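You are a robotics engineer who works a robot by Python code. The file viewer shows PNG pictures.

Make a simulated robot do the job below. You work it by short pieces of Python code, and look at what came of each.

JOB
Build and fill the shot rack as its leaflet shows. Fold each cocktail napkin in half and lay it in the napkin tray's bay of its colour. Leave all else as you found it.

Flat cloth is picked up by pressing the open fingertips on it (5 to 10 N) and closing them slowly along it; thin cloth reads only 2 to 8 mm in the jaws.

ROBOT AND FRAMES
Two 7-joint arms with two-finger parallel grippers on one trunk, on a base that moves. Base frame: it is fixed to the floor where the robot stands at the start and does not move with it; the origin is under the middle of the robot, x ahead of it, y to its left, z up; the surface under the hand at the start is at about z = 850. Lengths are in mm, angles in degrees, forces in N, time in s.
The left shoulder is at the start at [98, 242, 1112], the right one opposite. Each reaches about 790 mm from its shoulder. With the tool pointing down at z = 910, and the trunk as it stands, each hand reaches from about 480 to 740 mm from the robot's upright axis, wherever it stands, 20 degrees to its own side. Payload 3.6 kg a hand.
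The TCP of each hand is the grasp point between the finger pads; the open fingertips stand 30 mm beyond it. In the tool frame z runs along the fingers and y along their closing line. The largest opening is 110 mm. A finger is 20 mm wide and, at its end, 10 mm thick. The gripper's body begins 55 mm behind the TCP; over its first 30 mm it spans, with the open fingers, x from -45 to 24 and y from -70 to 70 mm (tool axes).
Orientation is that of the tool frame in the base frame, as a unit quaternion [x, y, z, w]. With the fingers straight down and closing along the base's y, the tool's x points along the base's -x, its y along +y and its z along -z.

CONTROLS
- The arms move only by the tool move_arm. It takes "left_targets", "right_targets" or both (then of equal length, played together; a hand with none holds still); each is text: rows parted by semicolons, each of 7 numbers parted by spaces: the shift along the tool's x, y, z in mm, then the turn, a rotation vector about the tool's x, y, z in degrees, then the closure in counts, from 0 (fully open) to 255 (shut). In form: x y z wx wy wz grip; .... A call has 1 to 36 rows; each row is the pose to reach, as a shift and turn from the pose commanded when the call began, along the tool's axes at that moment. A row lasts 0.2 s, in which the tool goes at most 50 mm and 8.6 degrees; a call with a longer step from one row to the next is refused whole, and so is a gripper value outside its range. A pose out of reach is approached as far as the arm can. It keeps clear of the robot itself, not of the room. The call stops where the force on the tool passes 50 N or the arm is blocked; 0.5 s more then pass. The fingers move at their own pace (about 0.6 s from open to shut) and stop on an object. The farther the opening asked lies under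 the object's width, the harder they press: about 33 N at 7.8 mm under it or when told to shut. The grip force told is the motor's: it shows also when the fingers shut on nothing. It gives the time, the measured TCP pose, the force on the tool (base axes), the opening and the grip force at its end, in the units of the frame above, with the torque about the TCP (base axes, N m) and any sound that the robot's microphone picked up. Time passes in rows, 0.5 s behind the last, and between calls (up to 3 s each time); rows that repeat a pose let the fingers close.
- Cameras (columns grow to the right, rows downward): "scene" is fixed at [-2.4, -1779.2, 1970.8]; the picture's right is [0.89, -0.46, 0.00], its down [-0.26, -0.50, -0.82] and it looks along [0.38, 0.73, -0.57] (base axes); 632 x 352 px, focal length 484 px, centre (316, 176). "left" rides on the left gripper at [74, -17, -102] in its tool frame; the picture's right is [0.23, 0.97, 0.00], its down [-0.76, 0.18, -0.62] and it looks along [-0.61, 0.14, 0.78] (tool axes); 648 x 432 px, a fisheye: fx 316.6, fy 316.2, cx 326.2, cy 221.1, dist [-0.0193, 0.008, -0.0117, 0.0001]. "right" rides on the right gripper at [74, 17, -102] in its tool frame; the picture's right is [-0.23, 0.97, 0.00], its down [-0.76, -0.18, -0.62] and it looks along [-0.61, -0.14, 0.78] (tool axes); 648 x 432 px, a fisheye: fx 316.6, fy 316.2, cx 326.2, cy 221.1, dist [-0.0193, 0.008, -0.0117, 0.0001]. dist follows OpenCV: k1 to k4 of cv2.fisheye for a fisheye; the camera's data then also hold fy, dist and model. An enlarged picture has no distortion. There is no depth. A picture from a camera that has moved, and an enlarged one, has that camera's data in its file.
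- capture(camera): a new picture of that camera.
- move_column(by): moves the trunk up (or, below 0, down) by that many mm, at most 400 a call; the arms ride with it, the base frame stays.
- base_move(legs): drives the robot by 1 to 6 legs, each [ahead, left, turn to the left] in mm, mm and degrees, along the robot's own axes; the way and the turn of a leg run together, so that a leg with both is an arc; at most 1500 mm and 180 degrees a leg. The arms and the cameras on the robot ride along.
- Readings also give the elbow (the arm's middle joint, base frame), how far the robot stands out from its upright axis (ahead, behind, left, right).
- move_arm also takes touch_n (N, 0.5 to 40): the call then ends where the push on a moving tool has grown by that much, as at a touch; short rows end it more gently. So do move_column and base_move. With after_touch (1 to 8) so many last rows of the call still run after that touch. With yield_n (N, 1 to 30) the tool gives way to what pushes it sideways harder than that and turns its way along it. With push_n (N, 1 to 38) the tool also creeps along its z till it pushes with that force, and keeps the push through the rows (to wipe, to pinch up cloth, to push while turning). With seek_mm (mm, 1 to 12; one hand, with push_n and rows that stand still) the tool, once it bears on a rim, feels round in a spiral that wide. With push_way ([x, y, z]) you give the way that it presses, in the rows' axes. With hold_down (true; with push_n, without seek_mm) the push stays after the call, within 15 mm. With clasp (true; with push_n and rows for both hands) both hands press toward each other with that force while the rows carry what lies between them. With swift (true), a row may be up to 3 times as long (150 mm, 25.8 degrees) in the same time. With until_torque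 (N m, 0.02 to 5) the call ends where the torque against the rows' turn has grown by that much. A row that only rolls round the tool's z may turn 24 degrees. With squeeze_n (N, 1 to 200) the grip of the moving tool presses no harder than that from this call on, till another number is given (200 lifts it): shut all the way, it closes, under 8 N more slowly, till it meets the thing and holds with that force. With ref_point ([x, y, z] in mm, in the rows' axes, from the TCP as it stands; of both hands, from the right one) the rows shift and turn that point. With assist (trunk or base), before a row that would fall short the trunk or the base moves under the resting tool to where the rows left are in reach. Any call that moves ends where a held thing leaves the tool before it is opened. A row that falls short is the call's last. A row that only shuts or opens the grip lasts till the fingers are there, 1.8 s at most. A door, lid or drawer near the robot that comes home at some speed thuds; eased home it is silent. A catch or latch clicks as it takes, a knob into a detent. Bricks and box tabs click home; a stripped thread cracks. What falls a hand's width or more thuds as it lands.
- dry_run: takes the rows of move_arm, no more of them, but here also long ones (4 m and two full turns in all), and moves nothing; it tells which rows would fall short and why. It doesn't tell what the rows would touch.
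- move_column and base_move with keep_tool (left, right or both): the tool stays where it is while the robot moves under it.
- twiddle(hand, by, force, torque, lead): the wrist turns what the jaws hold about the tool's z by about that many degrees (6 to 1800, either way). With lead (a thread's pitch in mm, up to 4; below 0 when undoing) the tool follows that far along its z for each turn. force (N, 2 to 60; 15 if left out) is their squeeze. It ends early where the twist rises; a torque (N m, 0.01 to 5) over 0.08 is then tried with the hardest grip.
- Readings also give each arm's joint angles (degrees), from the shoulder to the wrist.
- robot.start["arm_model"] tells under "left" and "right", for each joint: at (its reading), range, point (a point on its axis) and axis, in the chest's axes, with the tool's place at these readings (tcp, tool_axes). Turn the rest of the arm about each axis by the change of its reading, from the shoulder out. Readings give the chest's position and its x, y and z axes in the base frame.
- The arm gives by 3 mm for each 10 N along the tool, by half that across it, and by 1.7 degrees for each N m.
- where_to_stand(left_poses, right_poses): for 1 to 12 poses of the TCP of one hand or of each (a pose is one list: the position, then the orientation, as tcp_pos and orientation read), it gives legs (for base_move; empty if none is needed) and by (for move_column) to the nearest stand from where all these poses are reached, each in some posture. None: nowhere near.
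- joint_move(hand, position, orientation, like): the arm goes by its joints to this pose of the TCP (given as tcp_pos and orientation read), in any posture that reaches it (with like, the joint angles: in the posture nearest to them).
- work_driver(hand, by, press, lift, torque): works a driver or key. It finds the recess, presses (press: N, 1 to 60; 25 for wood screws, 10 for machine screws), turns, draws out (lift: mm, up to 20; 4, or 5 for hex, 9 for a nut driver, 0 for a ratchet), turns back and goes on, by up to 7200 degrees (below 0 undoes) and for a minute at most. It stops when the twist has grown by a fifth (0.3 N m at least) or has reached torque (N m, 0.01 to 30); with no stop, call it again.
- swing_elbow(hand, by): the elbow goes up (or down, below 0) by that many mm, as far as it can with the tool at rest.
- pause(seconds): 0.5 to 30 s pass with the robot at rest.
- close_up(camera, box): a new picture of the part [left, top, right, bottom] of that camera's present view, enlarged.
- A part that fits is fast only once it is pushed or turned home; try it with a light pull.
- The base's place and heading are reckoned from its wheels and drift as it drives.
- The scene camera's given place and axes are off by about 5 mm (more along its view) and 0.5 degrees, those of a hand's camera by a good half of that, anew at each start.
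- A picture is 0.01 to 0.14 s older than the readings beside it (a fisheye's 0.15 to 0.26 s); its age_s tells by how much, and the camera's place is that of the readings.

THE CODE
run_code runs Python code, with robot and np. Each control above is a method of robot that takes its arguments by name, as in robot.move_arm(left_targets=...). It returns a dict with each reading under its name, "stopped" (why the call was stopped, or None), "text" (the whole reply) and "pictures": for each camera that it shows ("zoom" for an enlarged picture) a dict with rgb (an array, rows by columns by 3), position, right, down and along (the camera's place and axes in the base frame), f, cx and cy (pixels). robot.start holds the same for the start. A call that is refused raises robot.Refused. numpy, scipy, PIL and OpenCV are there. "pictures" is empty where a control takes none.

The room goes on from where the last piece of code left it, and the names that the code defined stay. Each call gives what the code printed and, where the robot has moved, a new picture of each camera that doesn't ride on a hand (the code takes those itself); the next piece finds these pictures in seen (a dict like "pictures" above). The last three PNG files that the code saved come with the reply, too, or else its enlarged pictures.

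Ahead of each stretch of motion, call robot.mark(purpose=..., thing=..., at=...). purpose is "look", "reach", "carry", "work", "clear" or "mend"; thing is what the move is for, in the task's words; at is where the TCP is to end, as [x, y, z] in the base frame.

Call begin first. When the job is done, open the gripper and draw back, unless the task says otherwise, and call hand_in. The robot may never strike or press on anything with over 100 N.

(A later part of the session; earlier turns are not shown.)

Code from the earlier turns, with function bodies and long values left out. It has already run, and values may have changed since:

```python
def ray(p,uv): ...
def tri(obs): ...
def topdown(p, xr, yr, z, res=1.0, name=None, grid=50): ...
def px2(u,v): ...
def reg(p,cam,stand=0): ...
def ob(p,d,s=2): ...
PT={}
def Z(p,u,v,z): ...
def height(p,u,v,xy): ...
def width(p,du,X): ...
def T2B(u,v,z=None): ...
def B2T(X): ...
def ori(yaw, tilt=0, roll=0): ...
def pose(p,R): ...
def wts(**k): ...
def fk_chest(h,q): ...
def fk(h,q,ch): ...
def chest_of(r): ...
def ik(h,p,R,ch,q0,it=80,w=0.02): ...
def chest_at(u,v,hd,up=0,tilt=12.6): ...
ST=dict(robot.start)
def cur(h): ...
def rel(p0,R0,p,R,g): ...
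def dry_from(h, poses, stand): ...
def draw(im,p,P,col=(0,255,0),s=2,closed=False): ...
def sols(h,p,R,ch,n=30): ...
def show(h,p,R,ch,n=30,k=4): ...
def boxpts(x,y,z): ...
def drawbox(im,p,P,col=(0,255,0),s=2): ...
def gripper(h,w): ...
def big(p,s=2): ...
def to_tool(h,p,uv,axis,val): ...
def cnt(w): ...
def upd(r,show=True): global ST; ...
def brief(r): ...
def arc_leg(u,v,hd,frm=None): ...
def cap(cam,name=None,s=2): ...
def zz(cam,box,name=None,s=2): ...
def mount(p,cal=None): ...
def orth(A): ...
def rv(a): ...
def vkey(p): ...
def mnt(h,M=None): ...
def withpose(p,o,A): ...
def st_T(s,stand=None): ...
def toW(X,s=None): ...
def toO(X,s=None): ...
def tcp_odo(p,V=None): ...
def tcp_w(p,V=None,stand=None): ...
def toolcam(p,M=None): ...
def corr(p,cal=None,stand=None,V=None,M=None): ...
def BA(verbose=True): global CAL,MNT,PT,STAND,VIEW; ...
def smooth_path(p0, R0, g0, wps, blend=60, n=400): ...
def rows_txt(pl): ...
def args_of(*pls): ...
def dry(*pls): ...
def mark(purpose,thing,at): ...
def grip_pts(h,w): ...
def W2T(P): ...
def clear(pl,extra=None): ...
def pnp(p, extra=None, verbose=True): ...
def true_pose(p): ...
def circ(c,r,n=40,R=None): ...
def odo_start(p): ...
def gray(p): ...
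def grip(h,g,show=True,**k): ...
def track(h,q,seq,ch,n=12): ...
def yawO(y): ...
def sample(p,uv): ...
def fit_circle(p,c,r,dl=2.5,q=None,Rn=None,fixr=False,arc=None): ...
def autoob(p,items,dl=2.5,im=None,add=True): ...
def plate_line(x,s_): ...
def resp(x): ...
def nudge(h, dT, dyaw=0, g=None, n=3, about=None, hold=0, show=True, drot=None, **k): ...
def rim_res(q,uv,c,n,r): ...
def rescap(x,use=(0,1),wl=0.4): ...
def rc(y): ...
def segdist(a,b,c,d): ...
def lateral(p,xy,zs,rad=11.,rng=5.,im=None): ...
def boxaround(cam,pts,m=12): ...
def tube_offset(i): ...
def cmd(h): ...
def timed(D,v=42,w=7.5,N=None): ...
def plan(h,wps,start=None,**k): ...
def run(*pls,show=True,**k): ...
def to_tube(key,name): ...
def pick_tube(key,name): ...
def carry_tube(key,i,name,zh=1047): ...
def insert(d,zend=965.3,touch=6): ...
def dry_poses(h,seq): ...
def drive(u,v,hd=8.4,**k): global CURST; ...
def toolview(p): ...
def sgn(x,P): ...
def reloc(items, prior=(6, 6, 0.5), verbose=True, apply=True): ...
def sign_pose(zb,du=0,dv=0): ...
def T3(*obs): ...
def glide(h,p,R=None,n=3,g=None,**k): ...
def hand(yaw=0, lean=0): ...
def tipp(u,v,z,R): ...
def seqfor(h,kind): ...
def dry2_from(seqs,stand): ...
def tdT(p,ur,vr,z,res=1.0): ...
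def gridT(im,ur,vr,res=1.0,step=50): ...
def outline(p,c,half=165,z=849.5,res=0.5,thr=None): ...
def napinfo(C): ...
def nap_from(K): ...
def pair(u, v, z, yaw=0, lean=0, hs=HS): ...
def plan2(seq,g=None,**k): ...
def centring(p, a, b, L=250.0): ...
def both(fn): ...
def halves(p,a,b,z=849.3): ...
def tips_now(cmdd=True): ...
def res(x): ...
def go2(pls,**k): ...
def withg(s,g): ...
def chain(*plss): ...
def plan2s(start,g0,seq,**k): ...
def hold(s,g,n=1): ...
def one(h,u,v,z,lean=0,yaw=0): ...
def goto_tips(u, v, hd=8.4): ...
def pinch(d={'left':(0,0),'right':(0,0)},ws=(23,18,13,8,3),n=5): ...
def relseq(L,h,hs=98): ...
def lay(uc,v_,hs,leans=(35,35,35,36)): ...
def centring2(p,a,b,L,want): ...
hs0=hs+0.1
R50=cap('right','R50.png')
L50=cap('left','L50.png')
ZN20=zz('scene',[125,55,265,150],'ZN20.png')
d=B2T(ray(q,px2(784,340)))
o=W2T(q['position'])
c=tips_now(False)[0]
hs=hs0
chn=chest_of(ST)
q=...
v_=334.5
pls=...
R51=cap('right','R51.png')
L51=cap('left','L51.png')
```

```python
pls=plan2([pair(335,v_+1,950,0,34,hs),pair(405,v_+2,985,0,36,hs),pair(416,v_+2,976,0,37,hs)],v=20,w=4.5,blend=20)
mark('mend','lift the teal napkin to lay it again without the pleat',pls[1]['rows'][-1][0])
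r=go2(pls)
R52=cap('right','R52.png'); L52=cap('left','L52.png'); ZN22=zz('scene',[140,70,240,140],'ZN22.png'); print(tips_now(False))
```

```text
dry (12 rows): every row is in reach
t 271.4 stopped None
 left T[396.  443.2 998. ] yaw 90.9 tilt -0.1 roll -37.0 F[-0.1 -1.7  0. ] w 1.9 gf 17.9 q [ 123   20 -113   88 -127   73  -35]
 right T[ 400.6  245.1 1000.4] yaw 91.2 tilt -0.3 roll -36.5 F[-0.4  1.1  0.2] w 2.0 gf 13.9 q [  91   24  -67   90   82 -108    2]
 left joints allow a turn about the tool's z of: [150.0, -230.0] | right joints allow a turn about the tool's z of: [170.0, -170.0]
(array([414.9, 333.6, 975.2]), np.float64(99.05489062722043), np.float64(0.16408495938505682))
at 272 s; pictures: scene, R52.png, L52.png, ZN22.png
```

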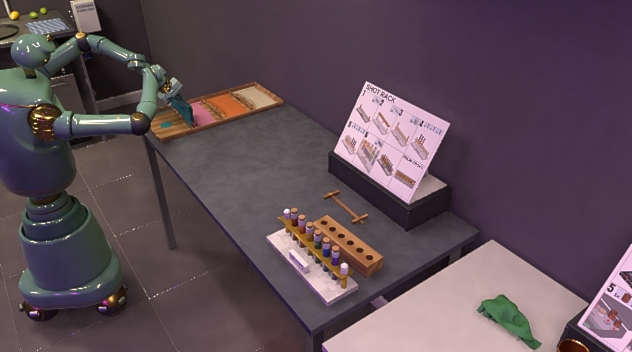

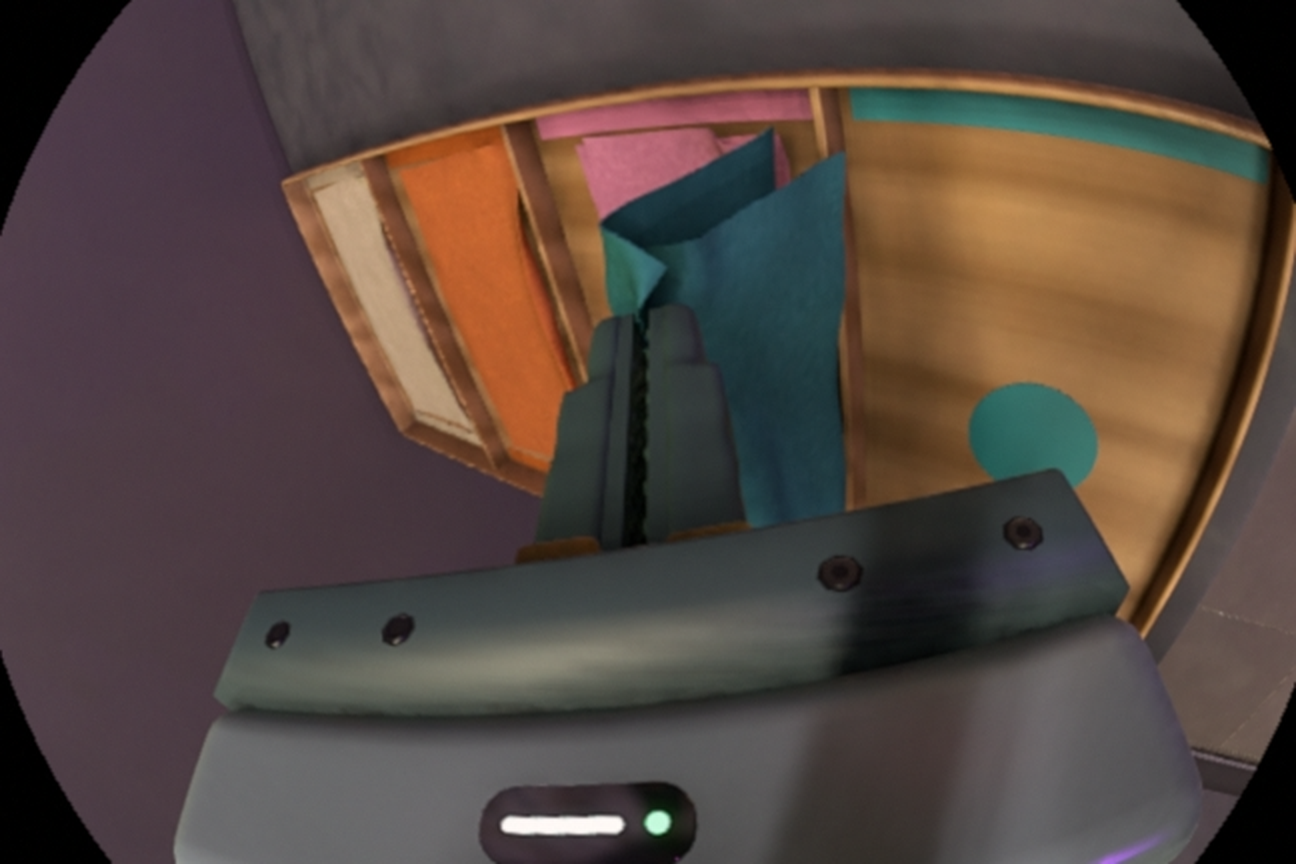

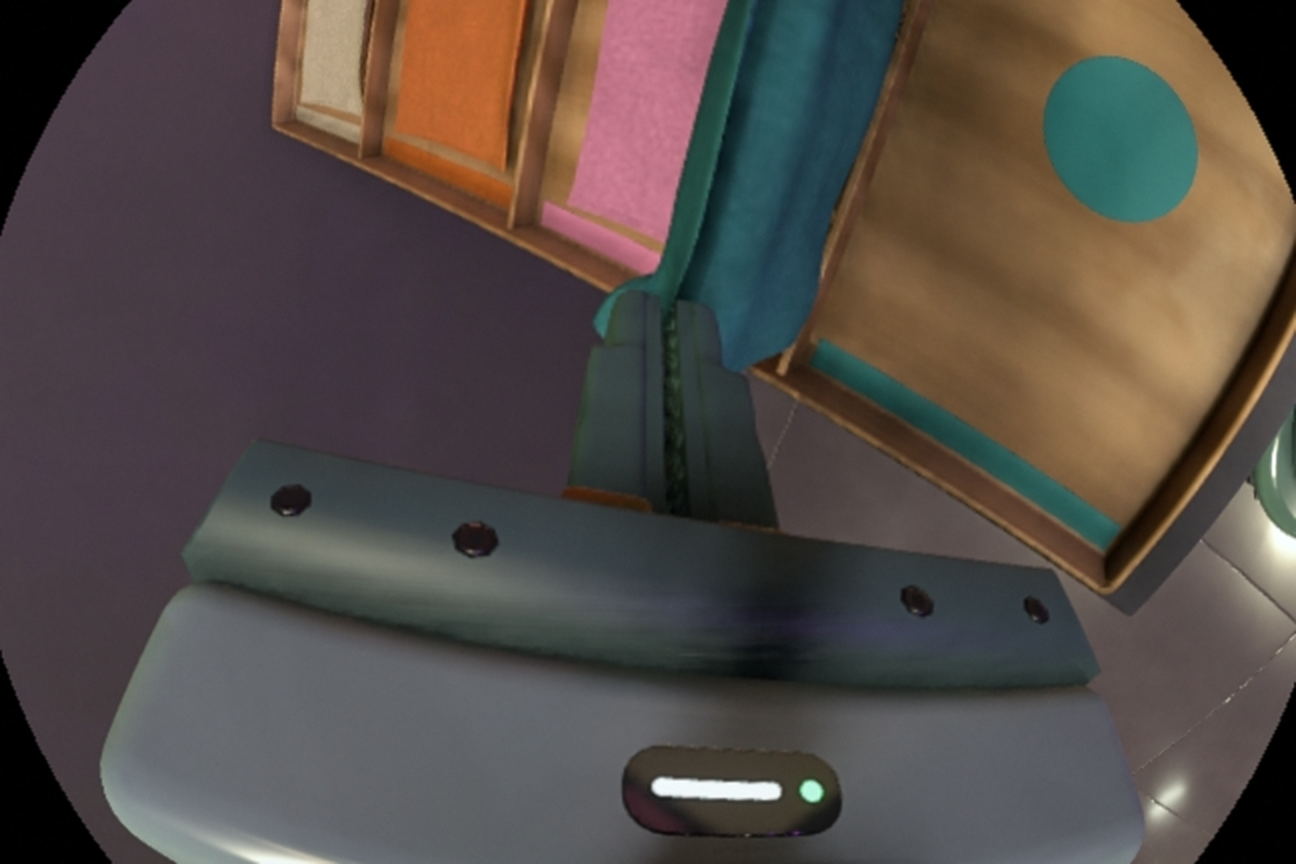

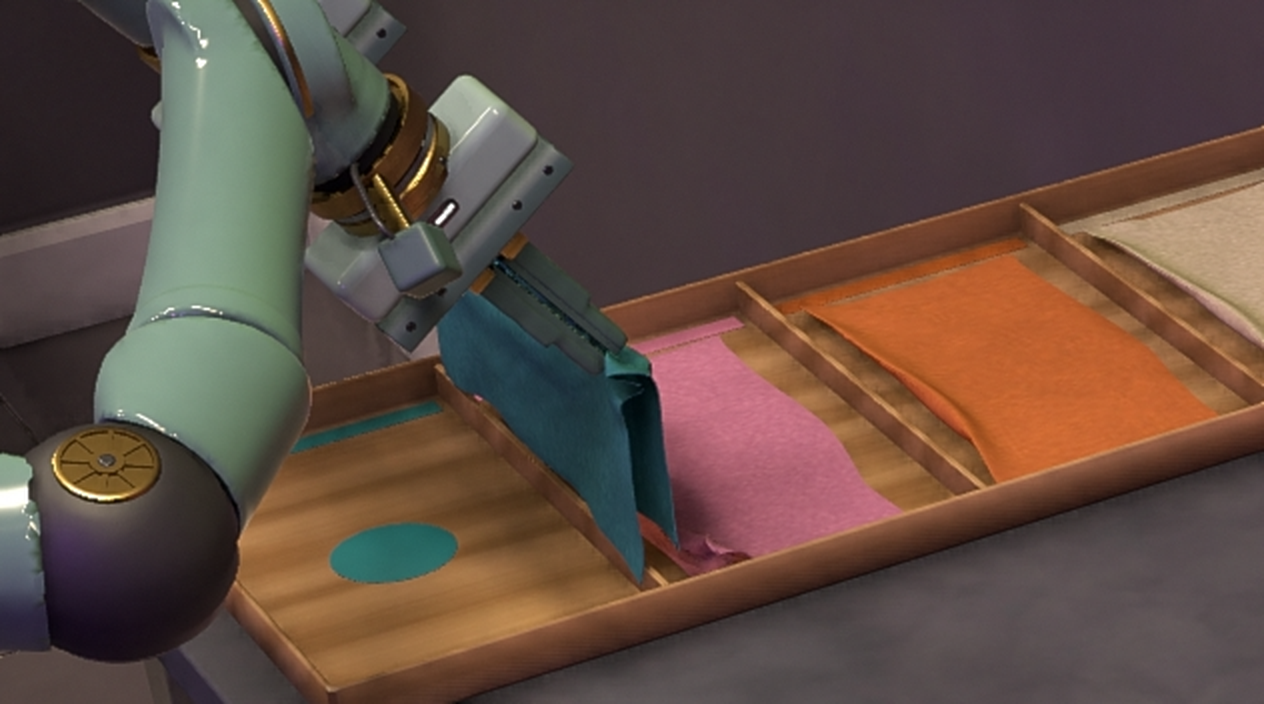

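```python
for nm,a,b_ in (('near',(845,152),(641,583)),('far',(773,127),(678,548))):
    X,e=T3((R52,a),(ZN22,b_)); print(nm,W2T(X),e)
v_=336.5
pls=plan2([pair(411,v_,963,0,37,hs),pair(388,v_,948,0,36,hs),pair(348,v_,919,0,35,hs),pair(291,v_,874,0,33,hs)],v=13,w=4.5,blend=10)
mark('carry','teal napkin to the teal bay',pair(286,337,868,0,32)['right'][0])
r=go2(pls)
R53=cap('right','R53.png'); L53=cap('left','L53.png'); ZN23=zz('scene',[140,95,220,145],'ZN23.png'); print(tips_now(False))
```

```text
near [408.1 217.8 864.2] [0.2, 0.2]
far [424.1 203.9 884. ] [0.2, 0.2]
dry (15 rows): every row is in reach
t 275.3 stopped None
 left T[274.  443.3 899.2] yaw 90.9 tilt -0.2 roll -33.2 F[ 0.4 -1.2  1.4] w 1.9 gf 18.1 q [ 119   24 -120  116 -144   78   -9]
 right T[278.1 244.  898.6] yaw 91.4 tilt 0.1 roll -33.1 F[-0.5  1.4  0. ] w 2.0 gf 13.9 q [  80   33  -76  118   79 -114   24]
 left joints allow a turn about the tool's z of: [190.0, -200.0] | right joints allow a turn about the tool's z of: [150.0, -200.0]
(array([291.2, 335.6, 873.8]), np.float64(99.58324305667098), np.float64(0.050286624329763385))
at 275 s; pictures: scene, R53.png, L53.png, ZN23.png
```

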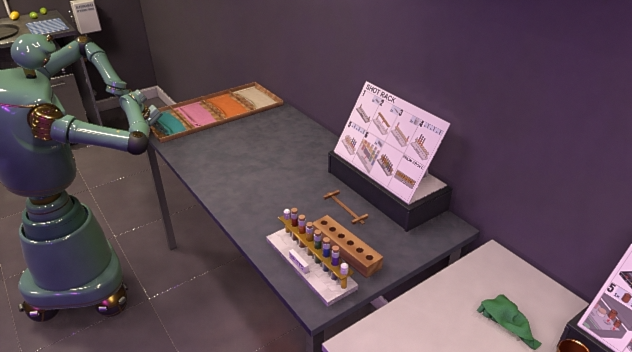

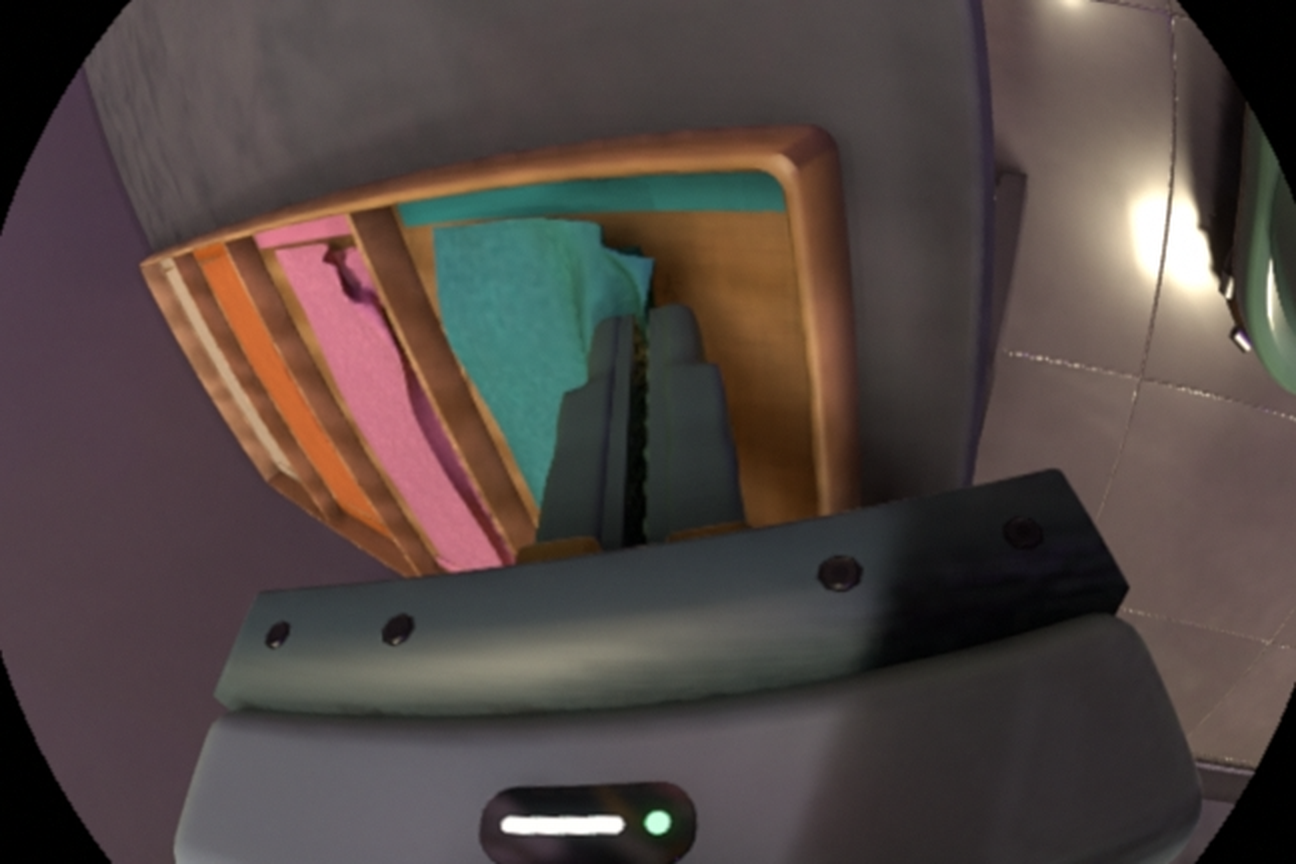

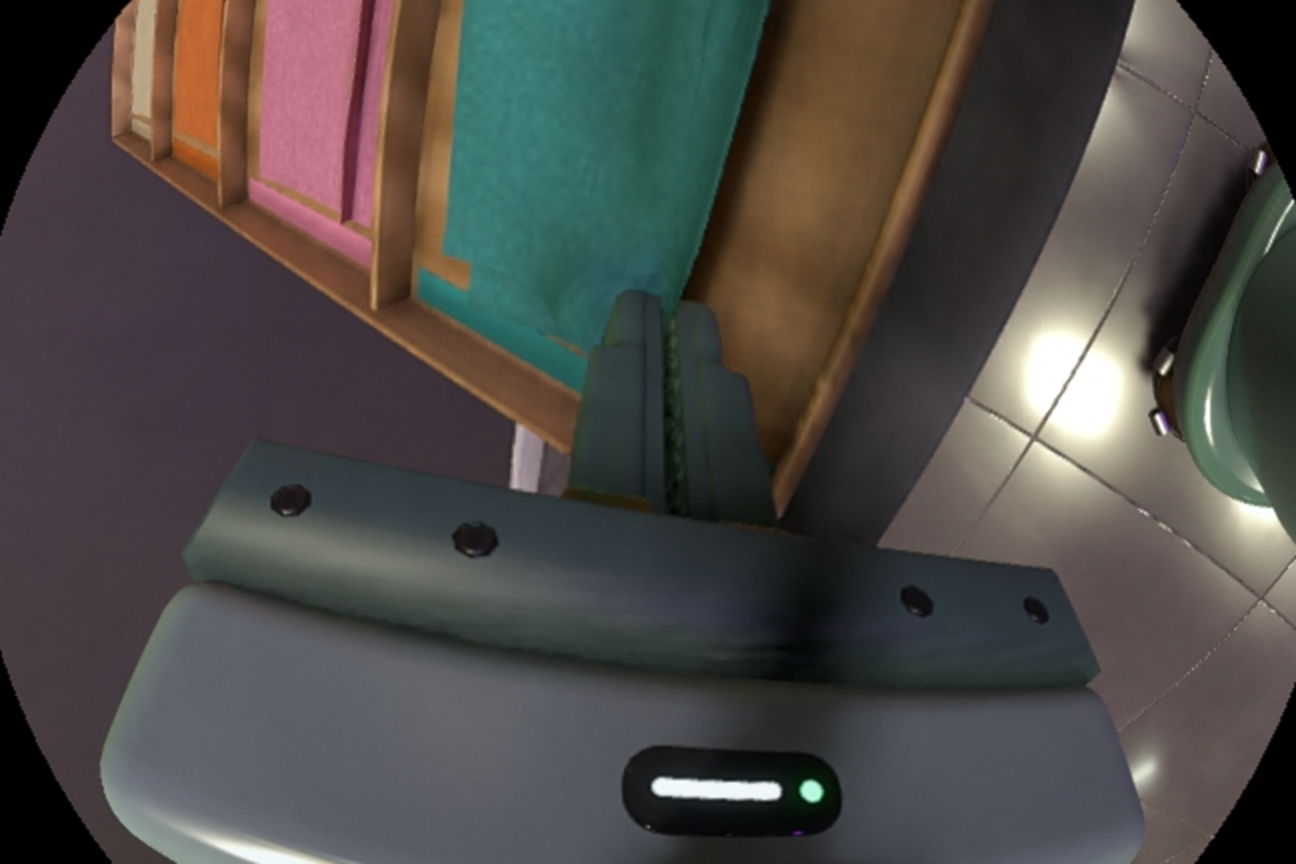

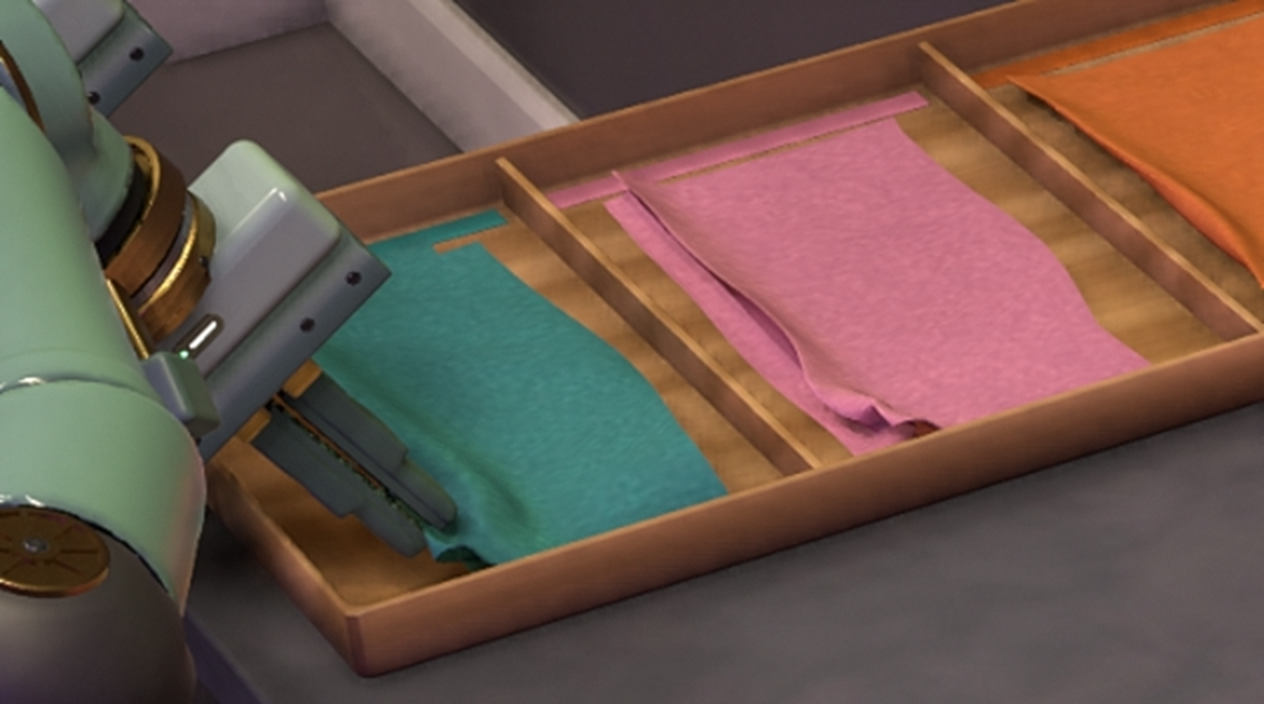

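```python
Za=zz('right',[200,70,380,230],'z1.png'); Zb=zz('left',[190,60,390,220],'z2.png')
print('upper R',W2T(Z(R53,433,229,854)),'upper L',W2T(Z(L53,442,254,854)),'lower L',W2T(Z(L53,468,292,852)),W2T(Z(L53,471,262,852)),'div',W2T(Z(R53,351,213,868.5)),W2T(Z(L53,374,309,868.5)))
```

```text
upper R [388.7 210.6 854. ] upper L [392.5 457.3 854. ] lower L [379.  467.9 852. ] [379.  456.1 852. ] div [412.7 194.9 868.5] [414.6 484.4 868.5]
at 275 s; pictures: z1.png, z2.png
```

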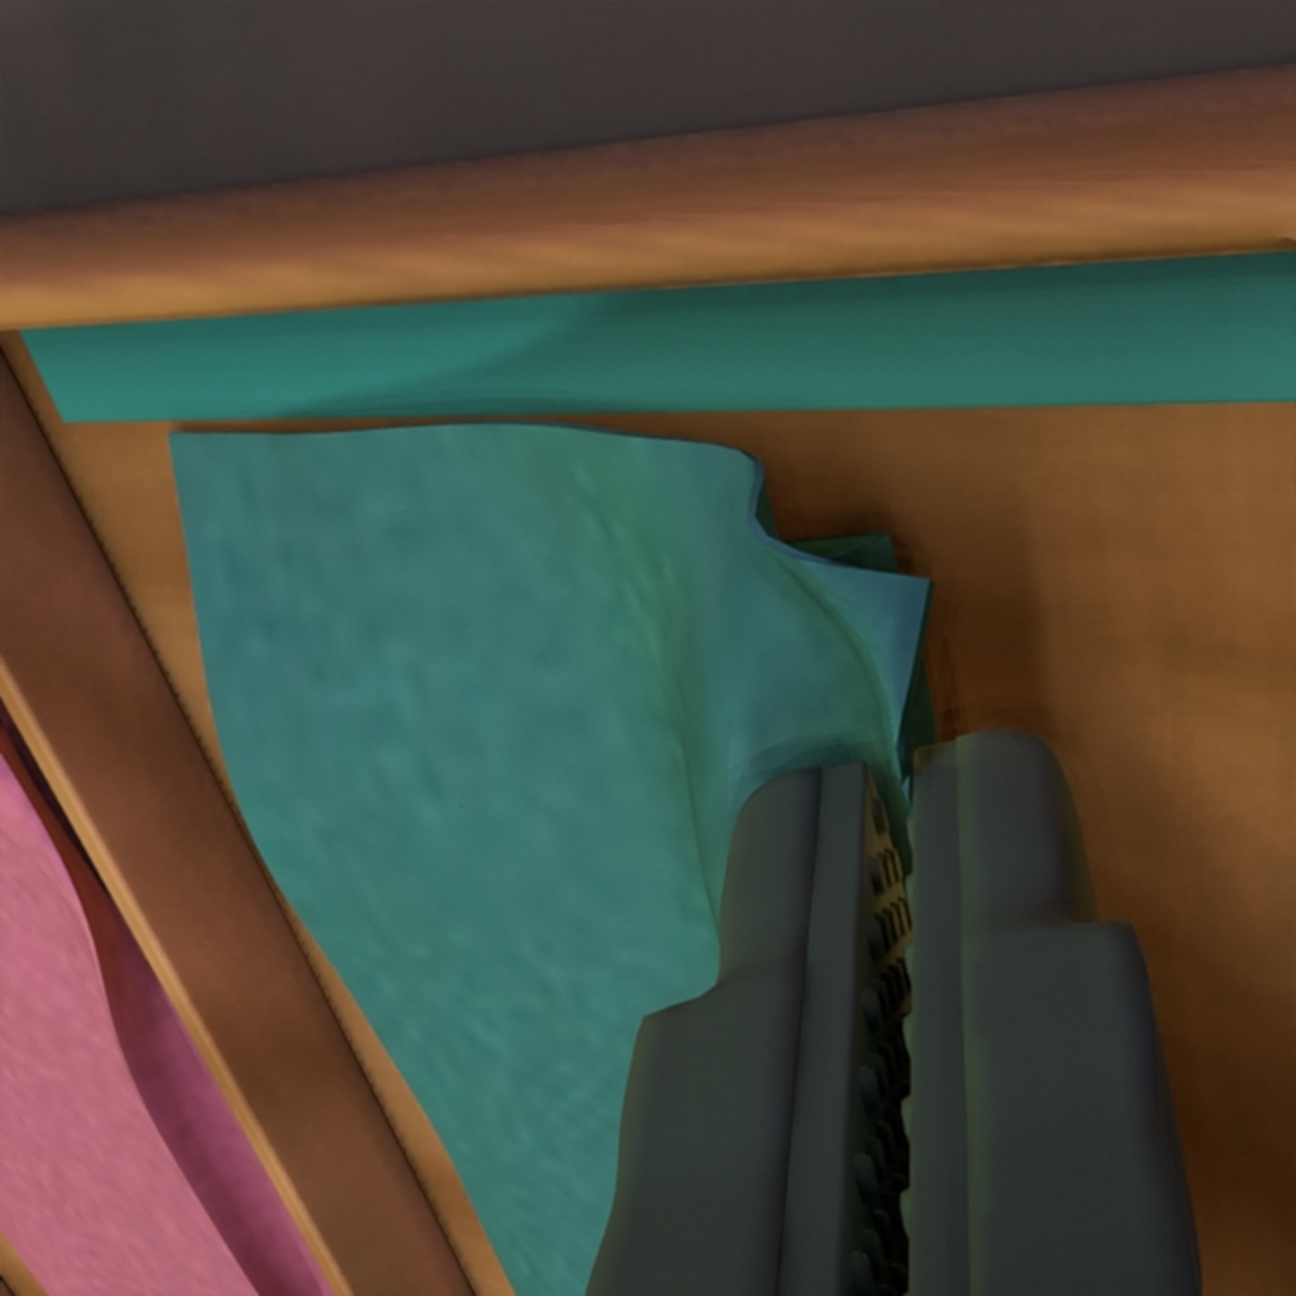

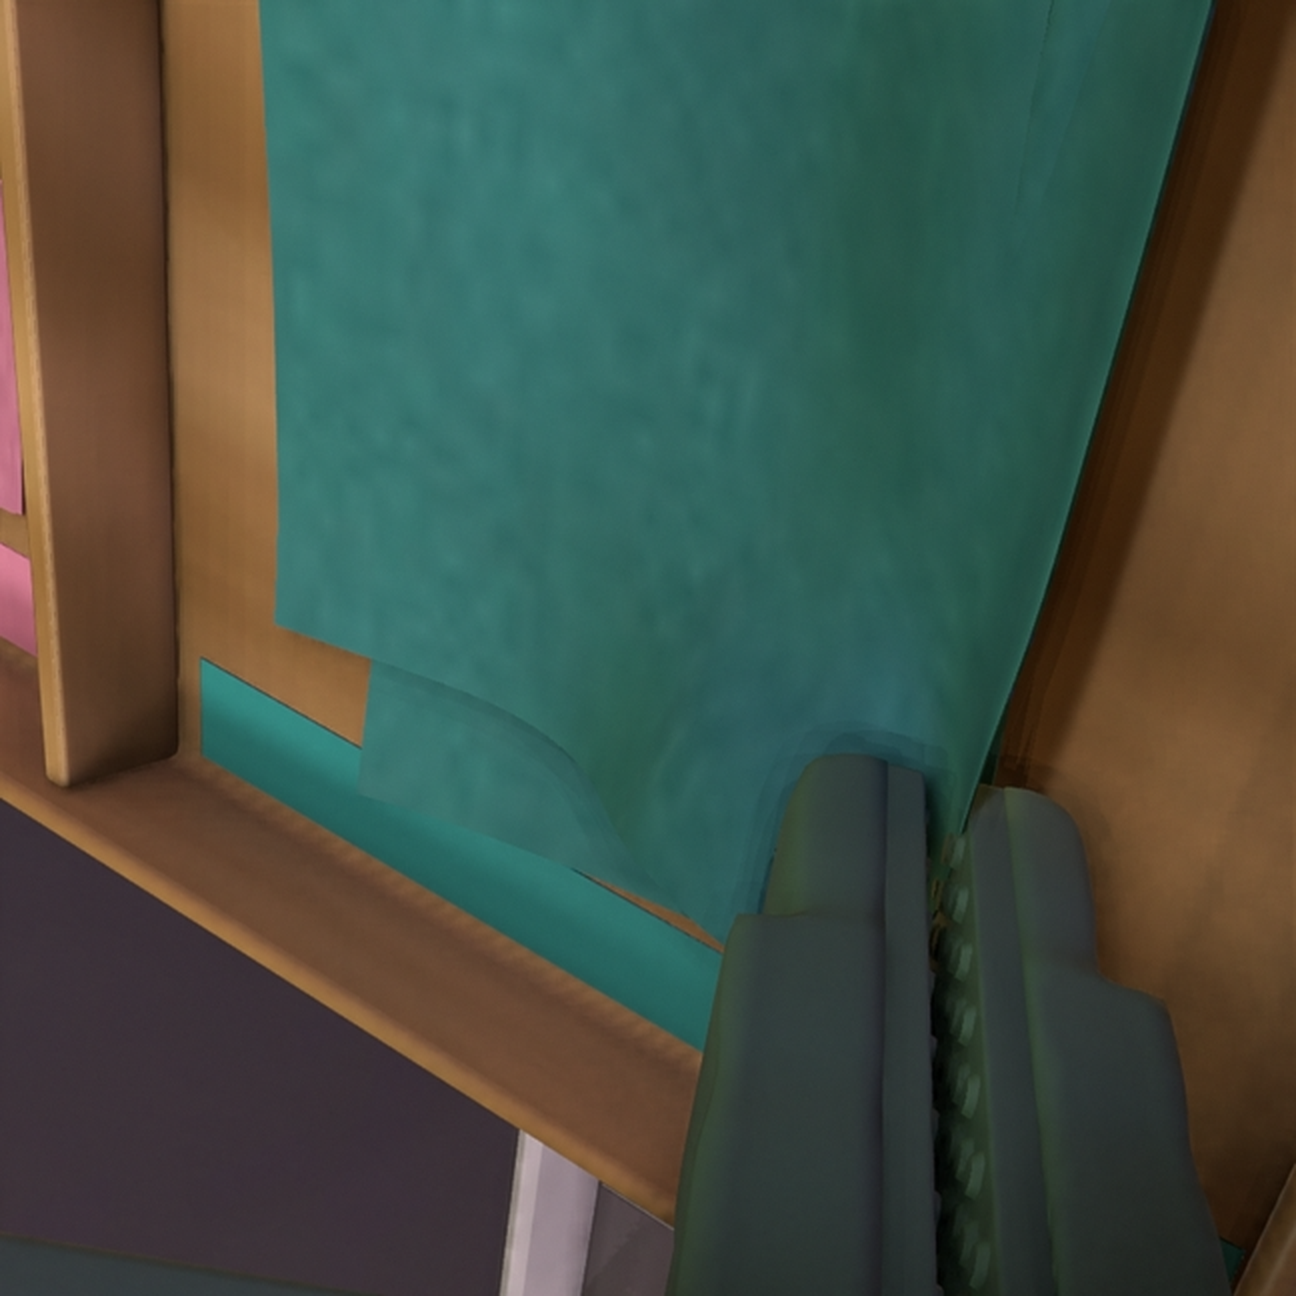

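```python
uf=286; e=pair(uf,v_+0.5,868,0,32,hs)
A=plan2([e],v=10,w=3)
r=go2(chain(A,hold(e,cnt(14))))
mark('clear','let go of the teal napkin',pair(285,v_,965,0,8)['right'][0])
B=plan2([withg(pair(uf-15,v_,897,0,31,hs),cnt(24)),withg(pair(285,v_,965,0,8),cnt(70))],v=28,blend=18)
r=go2(B)
R54=cap('right','R54.png'); L54=cap('left','L54.png'); ZN24=zz('scene',[140,95,220,145],'ZN24.png')
```

```text
dry (4 rows): every row is in reach
t 281.0 stopped None
 left T[268.8 444.1 892.7] yaw 91.0 tilt -0.2 roll -32.0 F[-0.2 -0.3  0.8] w 13.9 gf 0.2 q [ 118   24 -120  116 -144   78   -9]
 right T[273.2 244.9 892.9] yaw 91.4 tilt 0.2 roll -31.9 F[-0.6 -0.4 -0.2] w 13.9 gf 0.0 q [  79   33  -76  118   80 -114   24]
 left joints allow a turn about the tool's z of: [190.0, -200.0] | right joints allow a turn about the tool's z of: [150.0, -200.0]
dry (7 rows): every row is in reach
t 282.9 stopped None
 left T[281.5 441.9 994.2] yaw 91.0 tilt -0.2 roll -8.1 F[-1.   0.8 -0.3] w 69.2 gf 0.1 q [ 127   23 -110   95 -103   90  -48]
 right T[282.7 245.1 993.7] yaw 91.0 tilt -0.0 roll -8.0 F[-0.2  0.9  0.6] w 69.0 gf 0.0 q [ 100   28  -74   97  127 -127   22]
 left joints allow a turn about the tool's z of: [120.0, -250.0] | right joints allow a turn about the tool's z of: [200.0, -210.0]
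at 283 s; pictures: scene, R54.png, L54.png, ZN24.png
```

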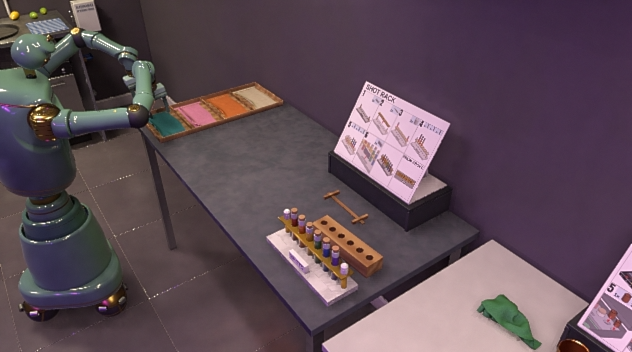

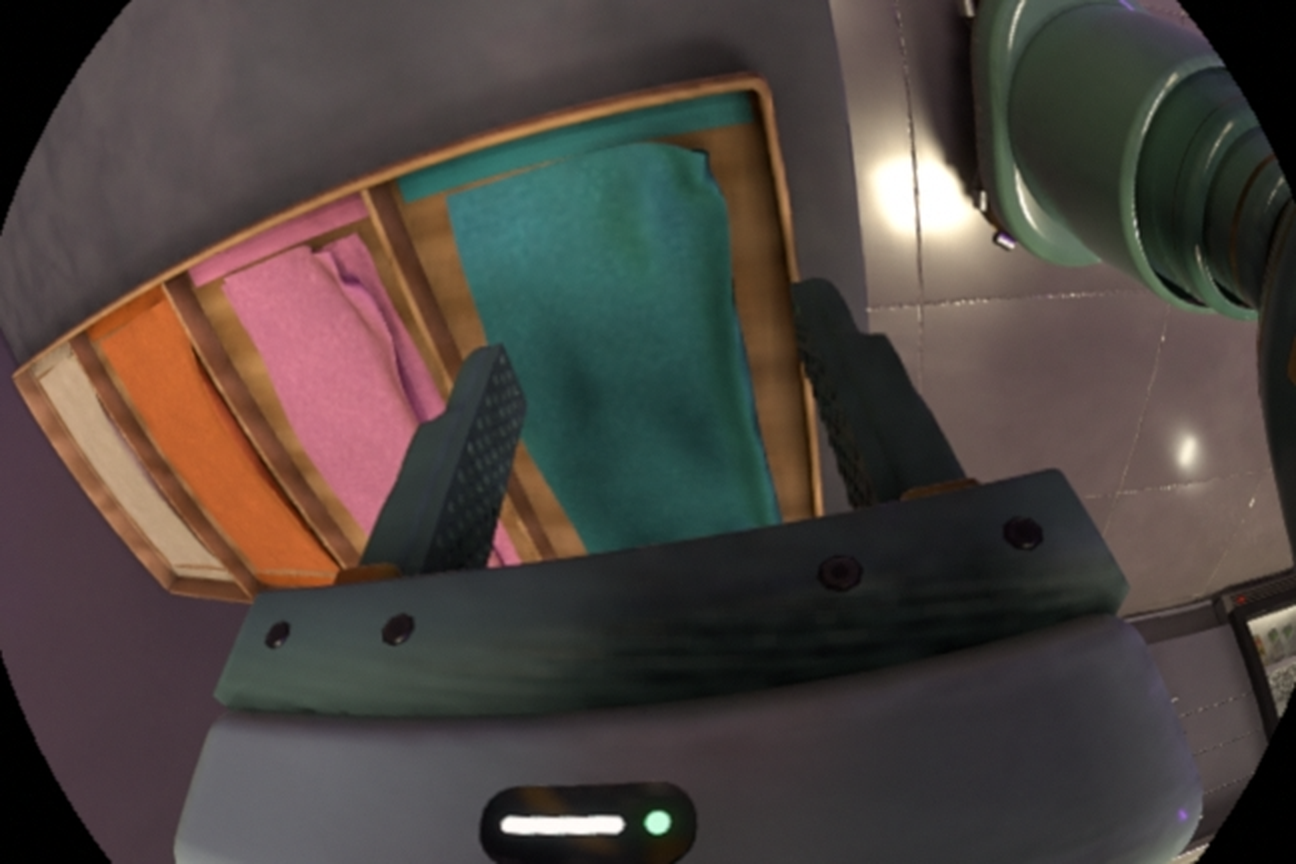

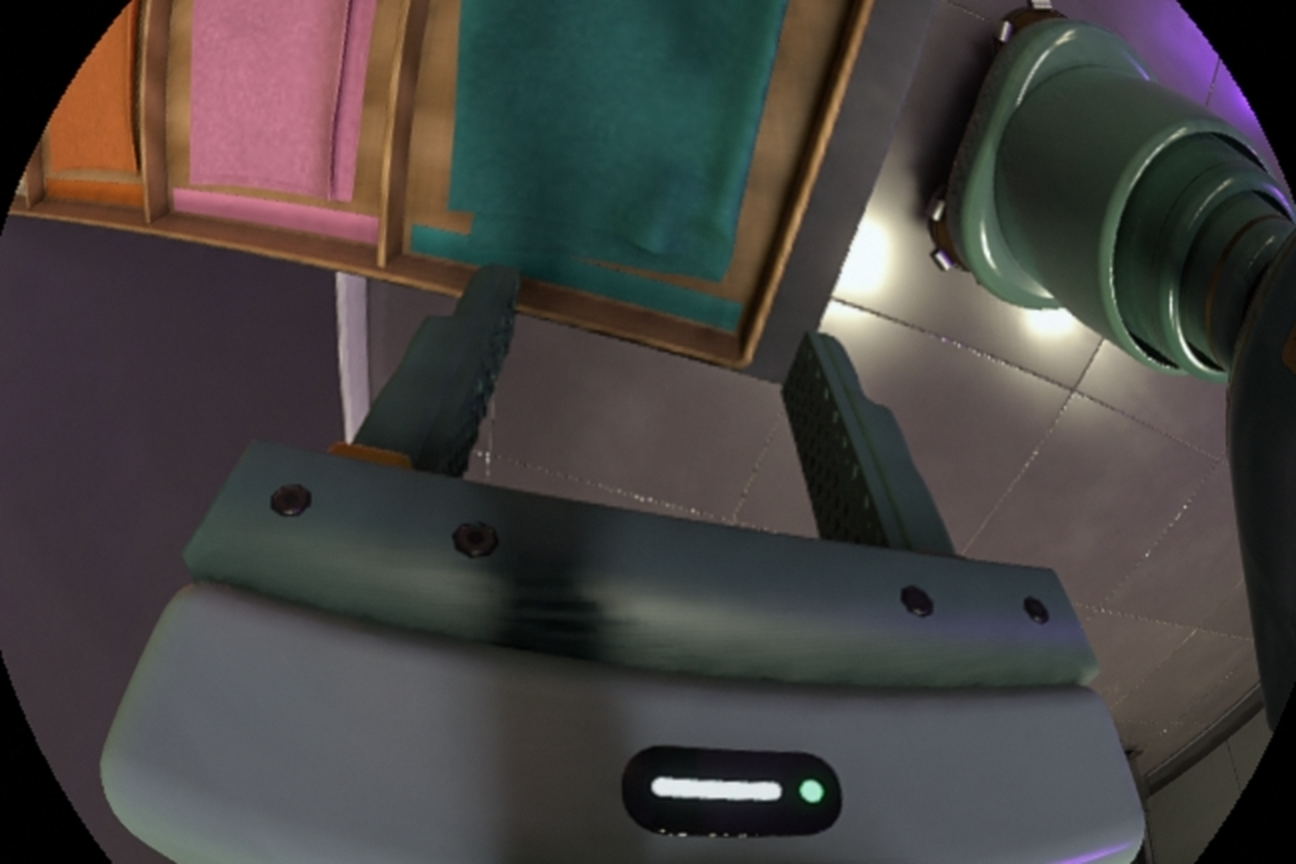

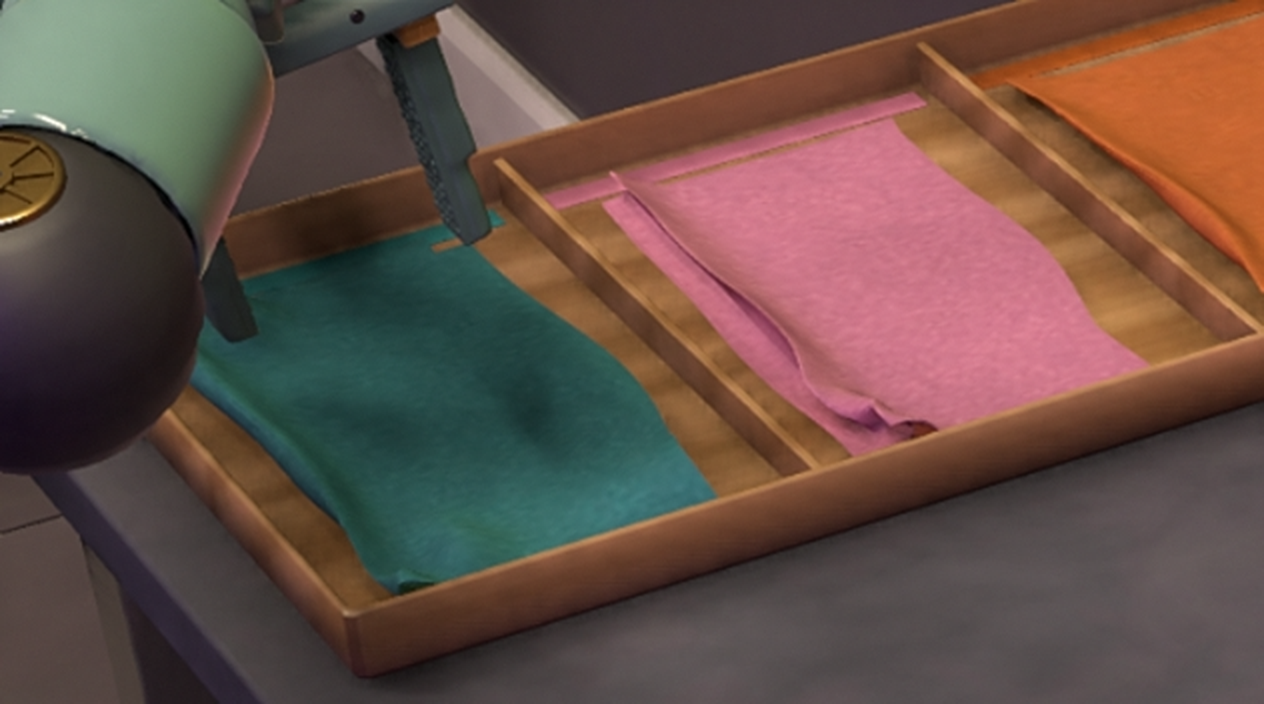

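```python
print('teal',[W2T(Z(p,*uv,854))[:2].round(0) for p,uv in ((R54,(447,198)),(R54,(707,151)),(L54,(448,208)),(L54,(471,235)),(L54,(721,280)))],'div',W2T(Z(R54,364,191,868.5)),W2T(Z(L54,382,265,868.5)))
Za=zz('right',[205,30,385,190],'z1.png'); Zb=zz('left',[205,20,385,170],'z2.png'); ZN25=zz('scene',[155,115,195,140],'z3.png')
```

```text
teal [array([383., 212.]), array([273., 217.]), array([390., 457.]), array([378., 467.]), array([269., 459.])] div [411.4 194.8 868.5] [414.  483.6 868.5]
at 283 s; pictures: z1.png, z2.png, z3.png
```

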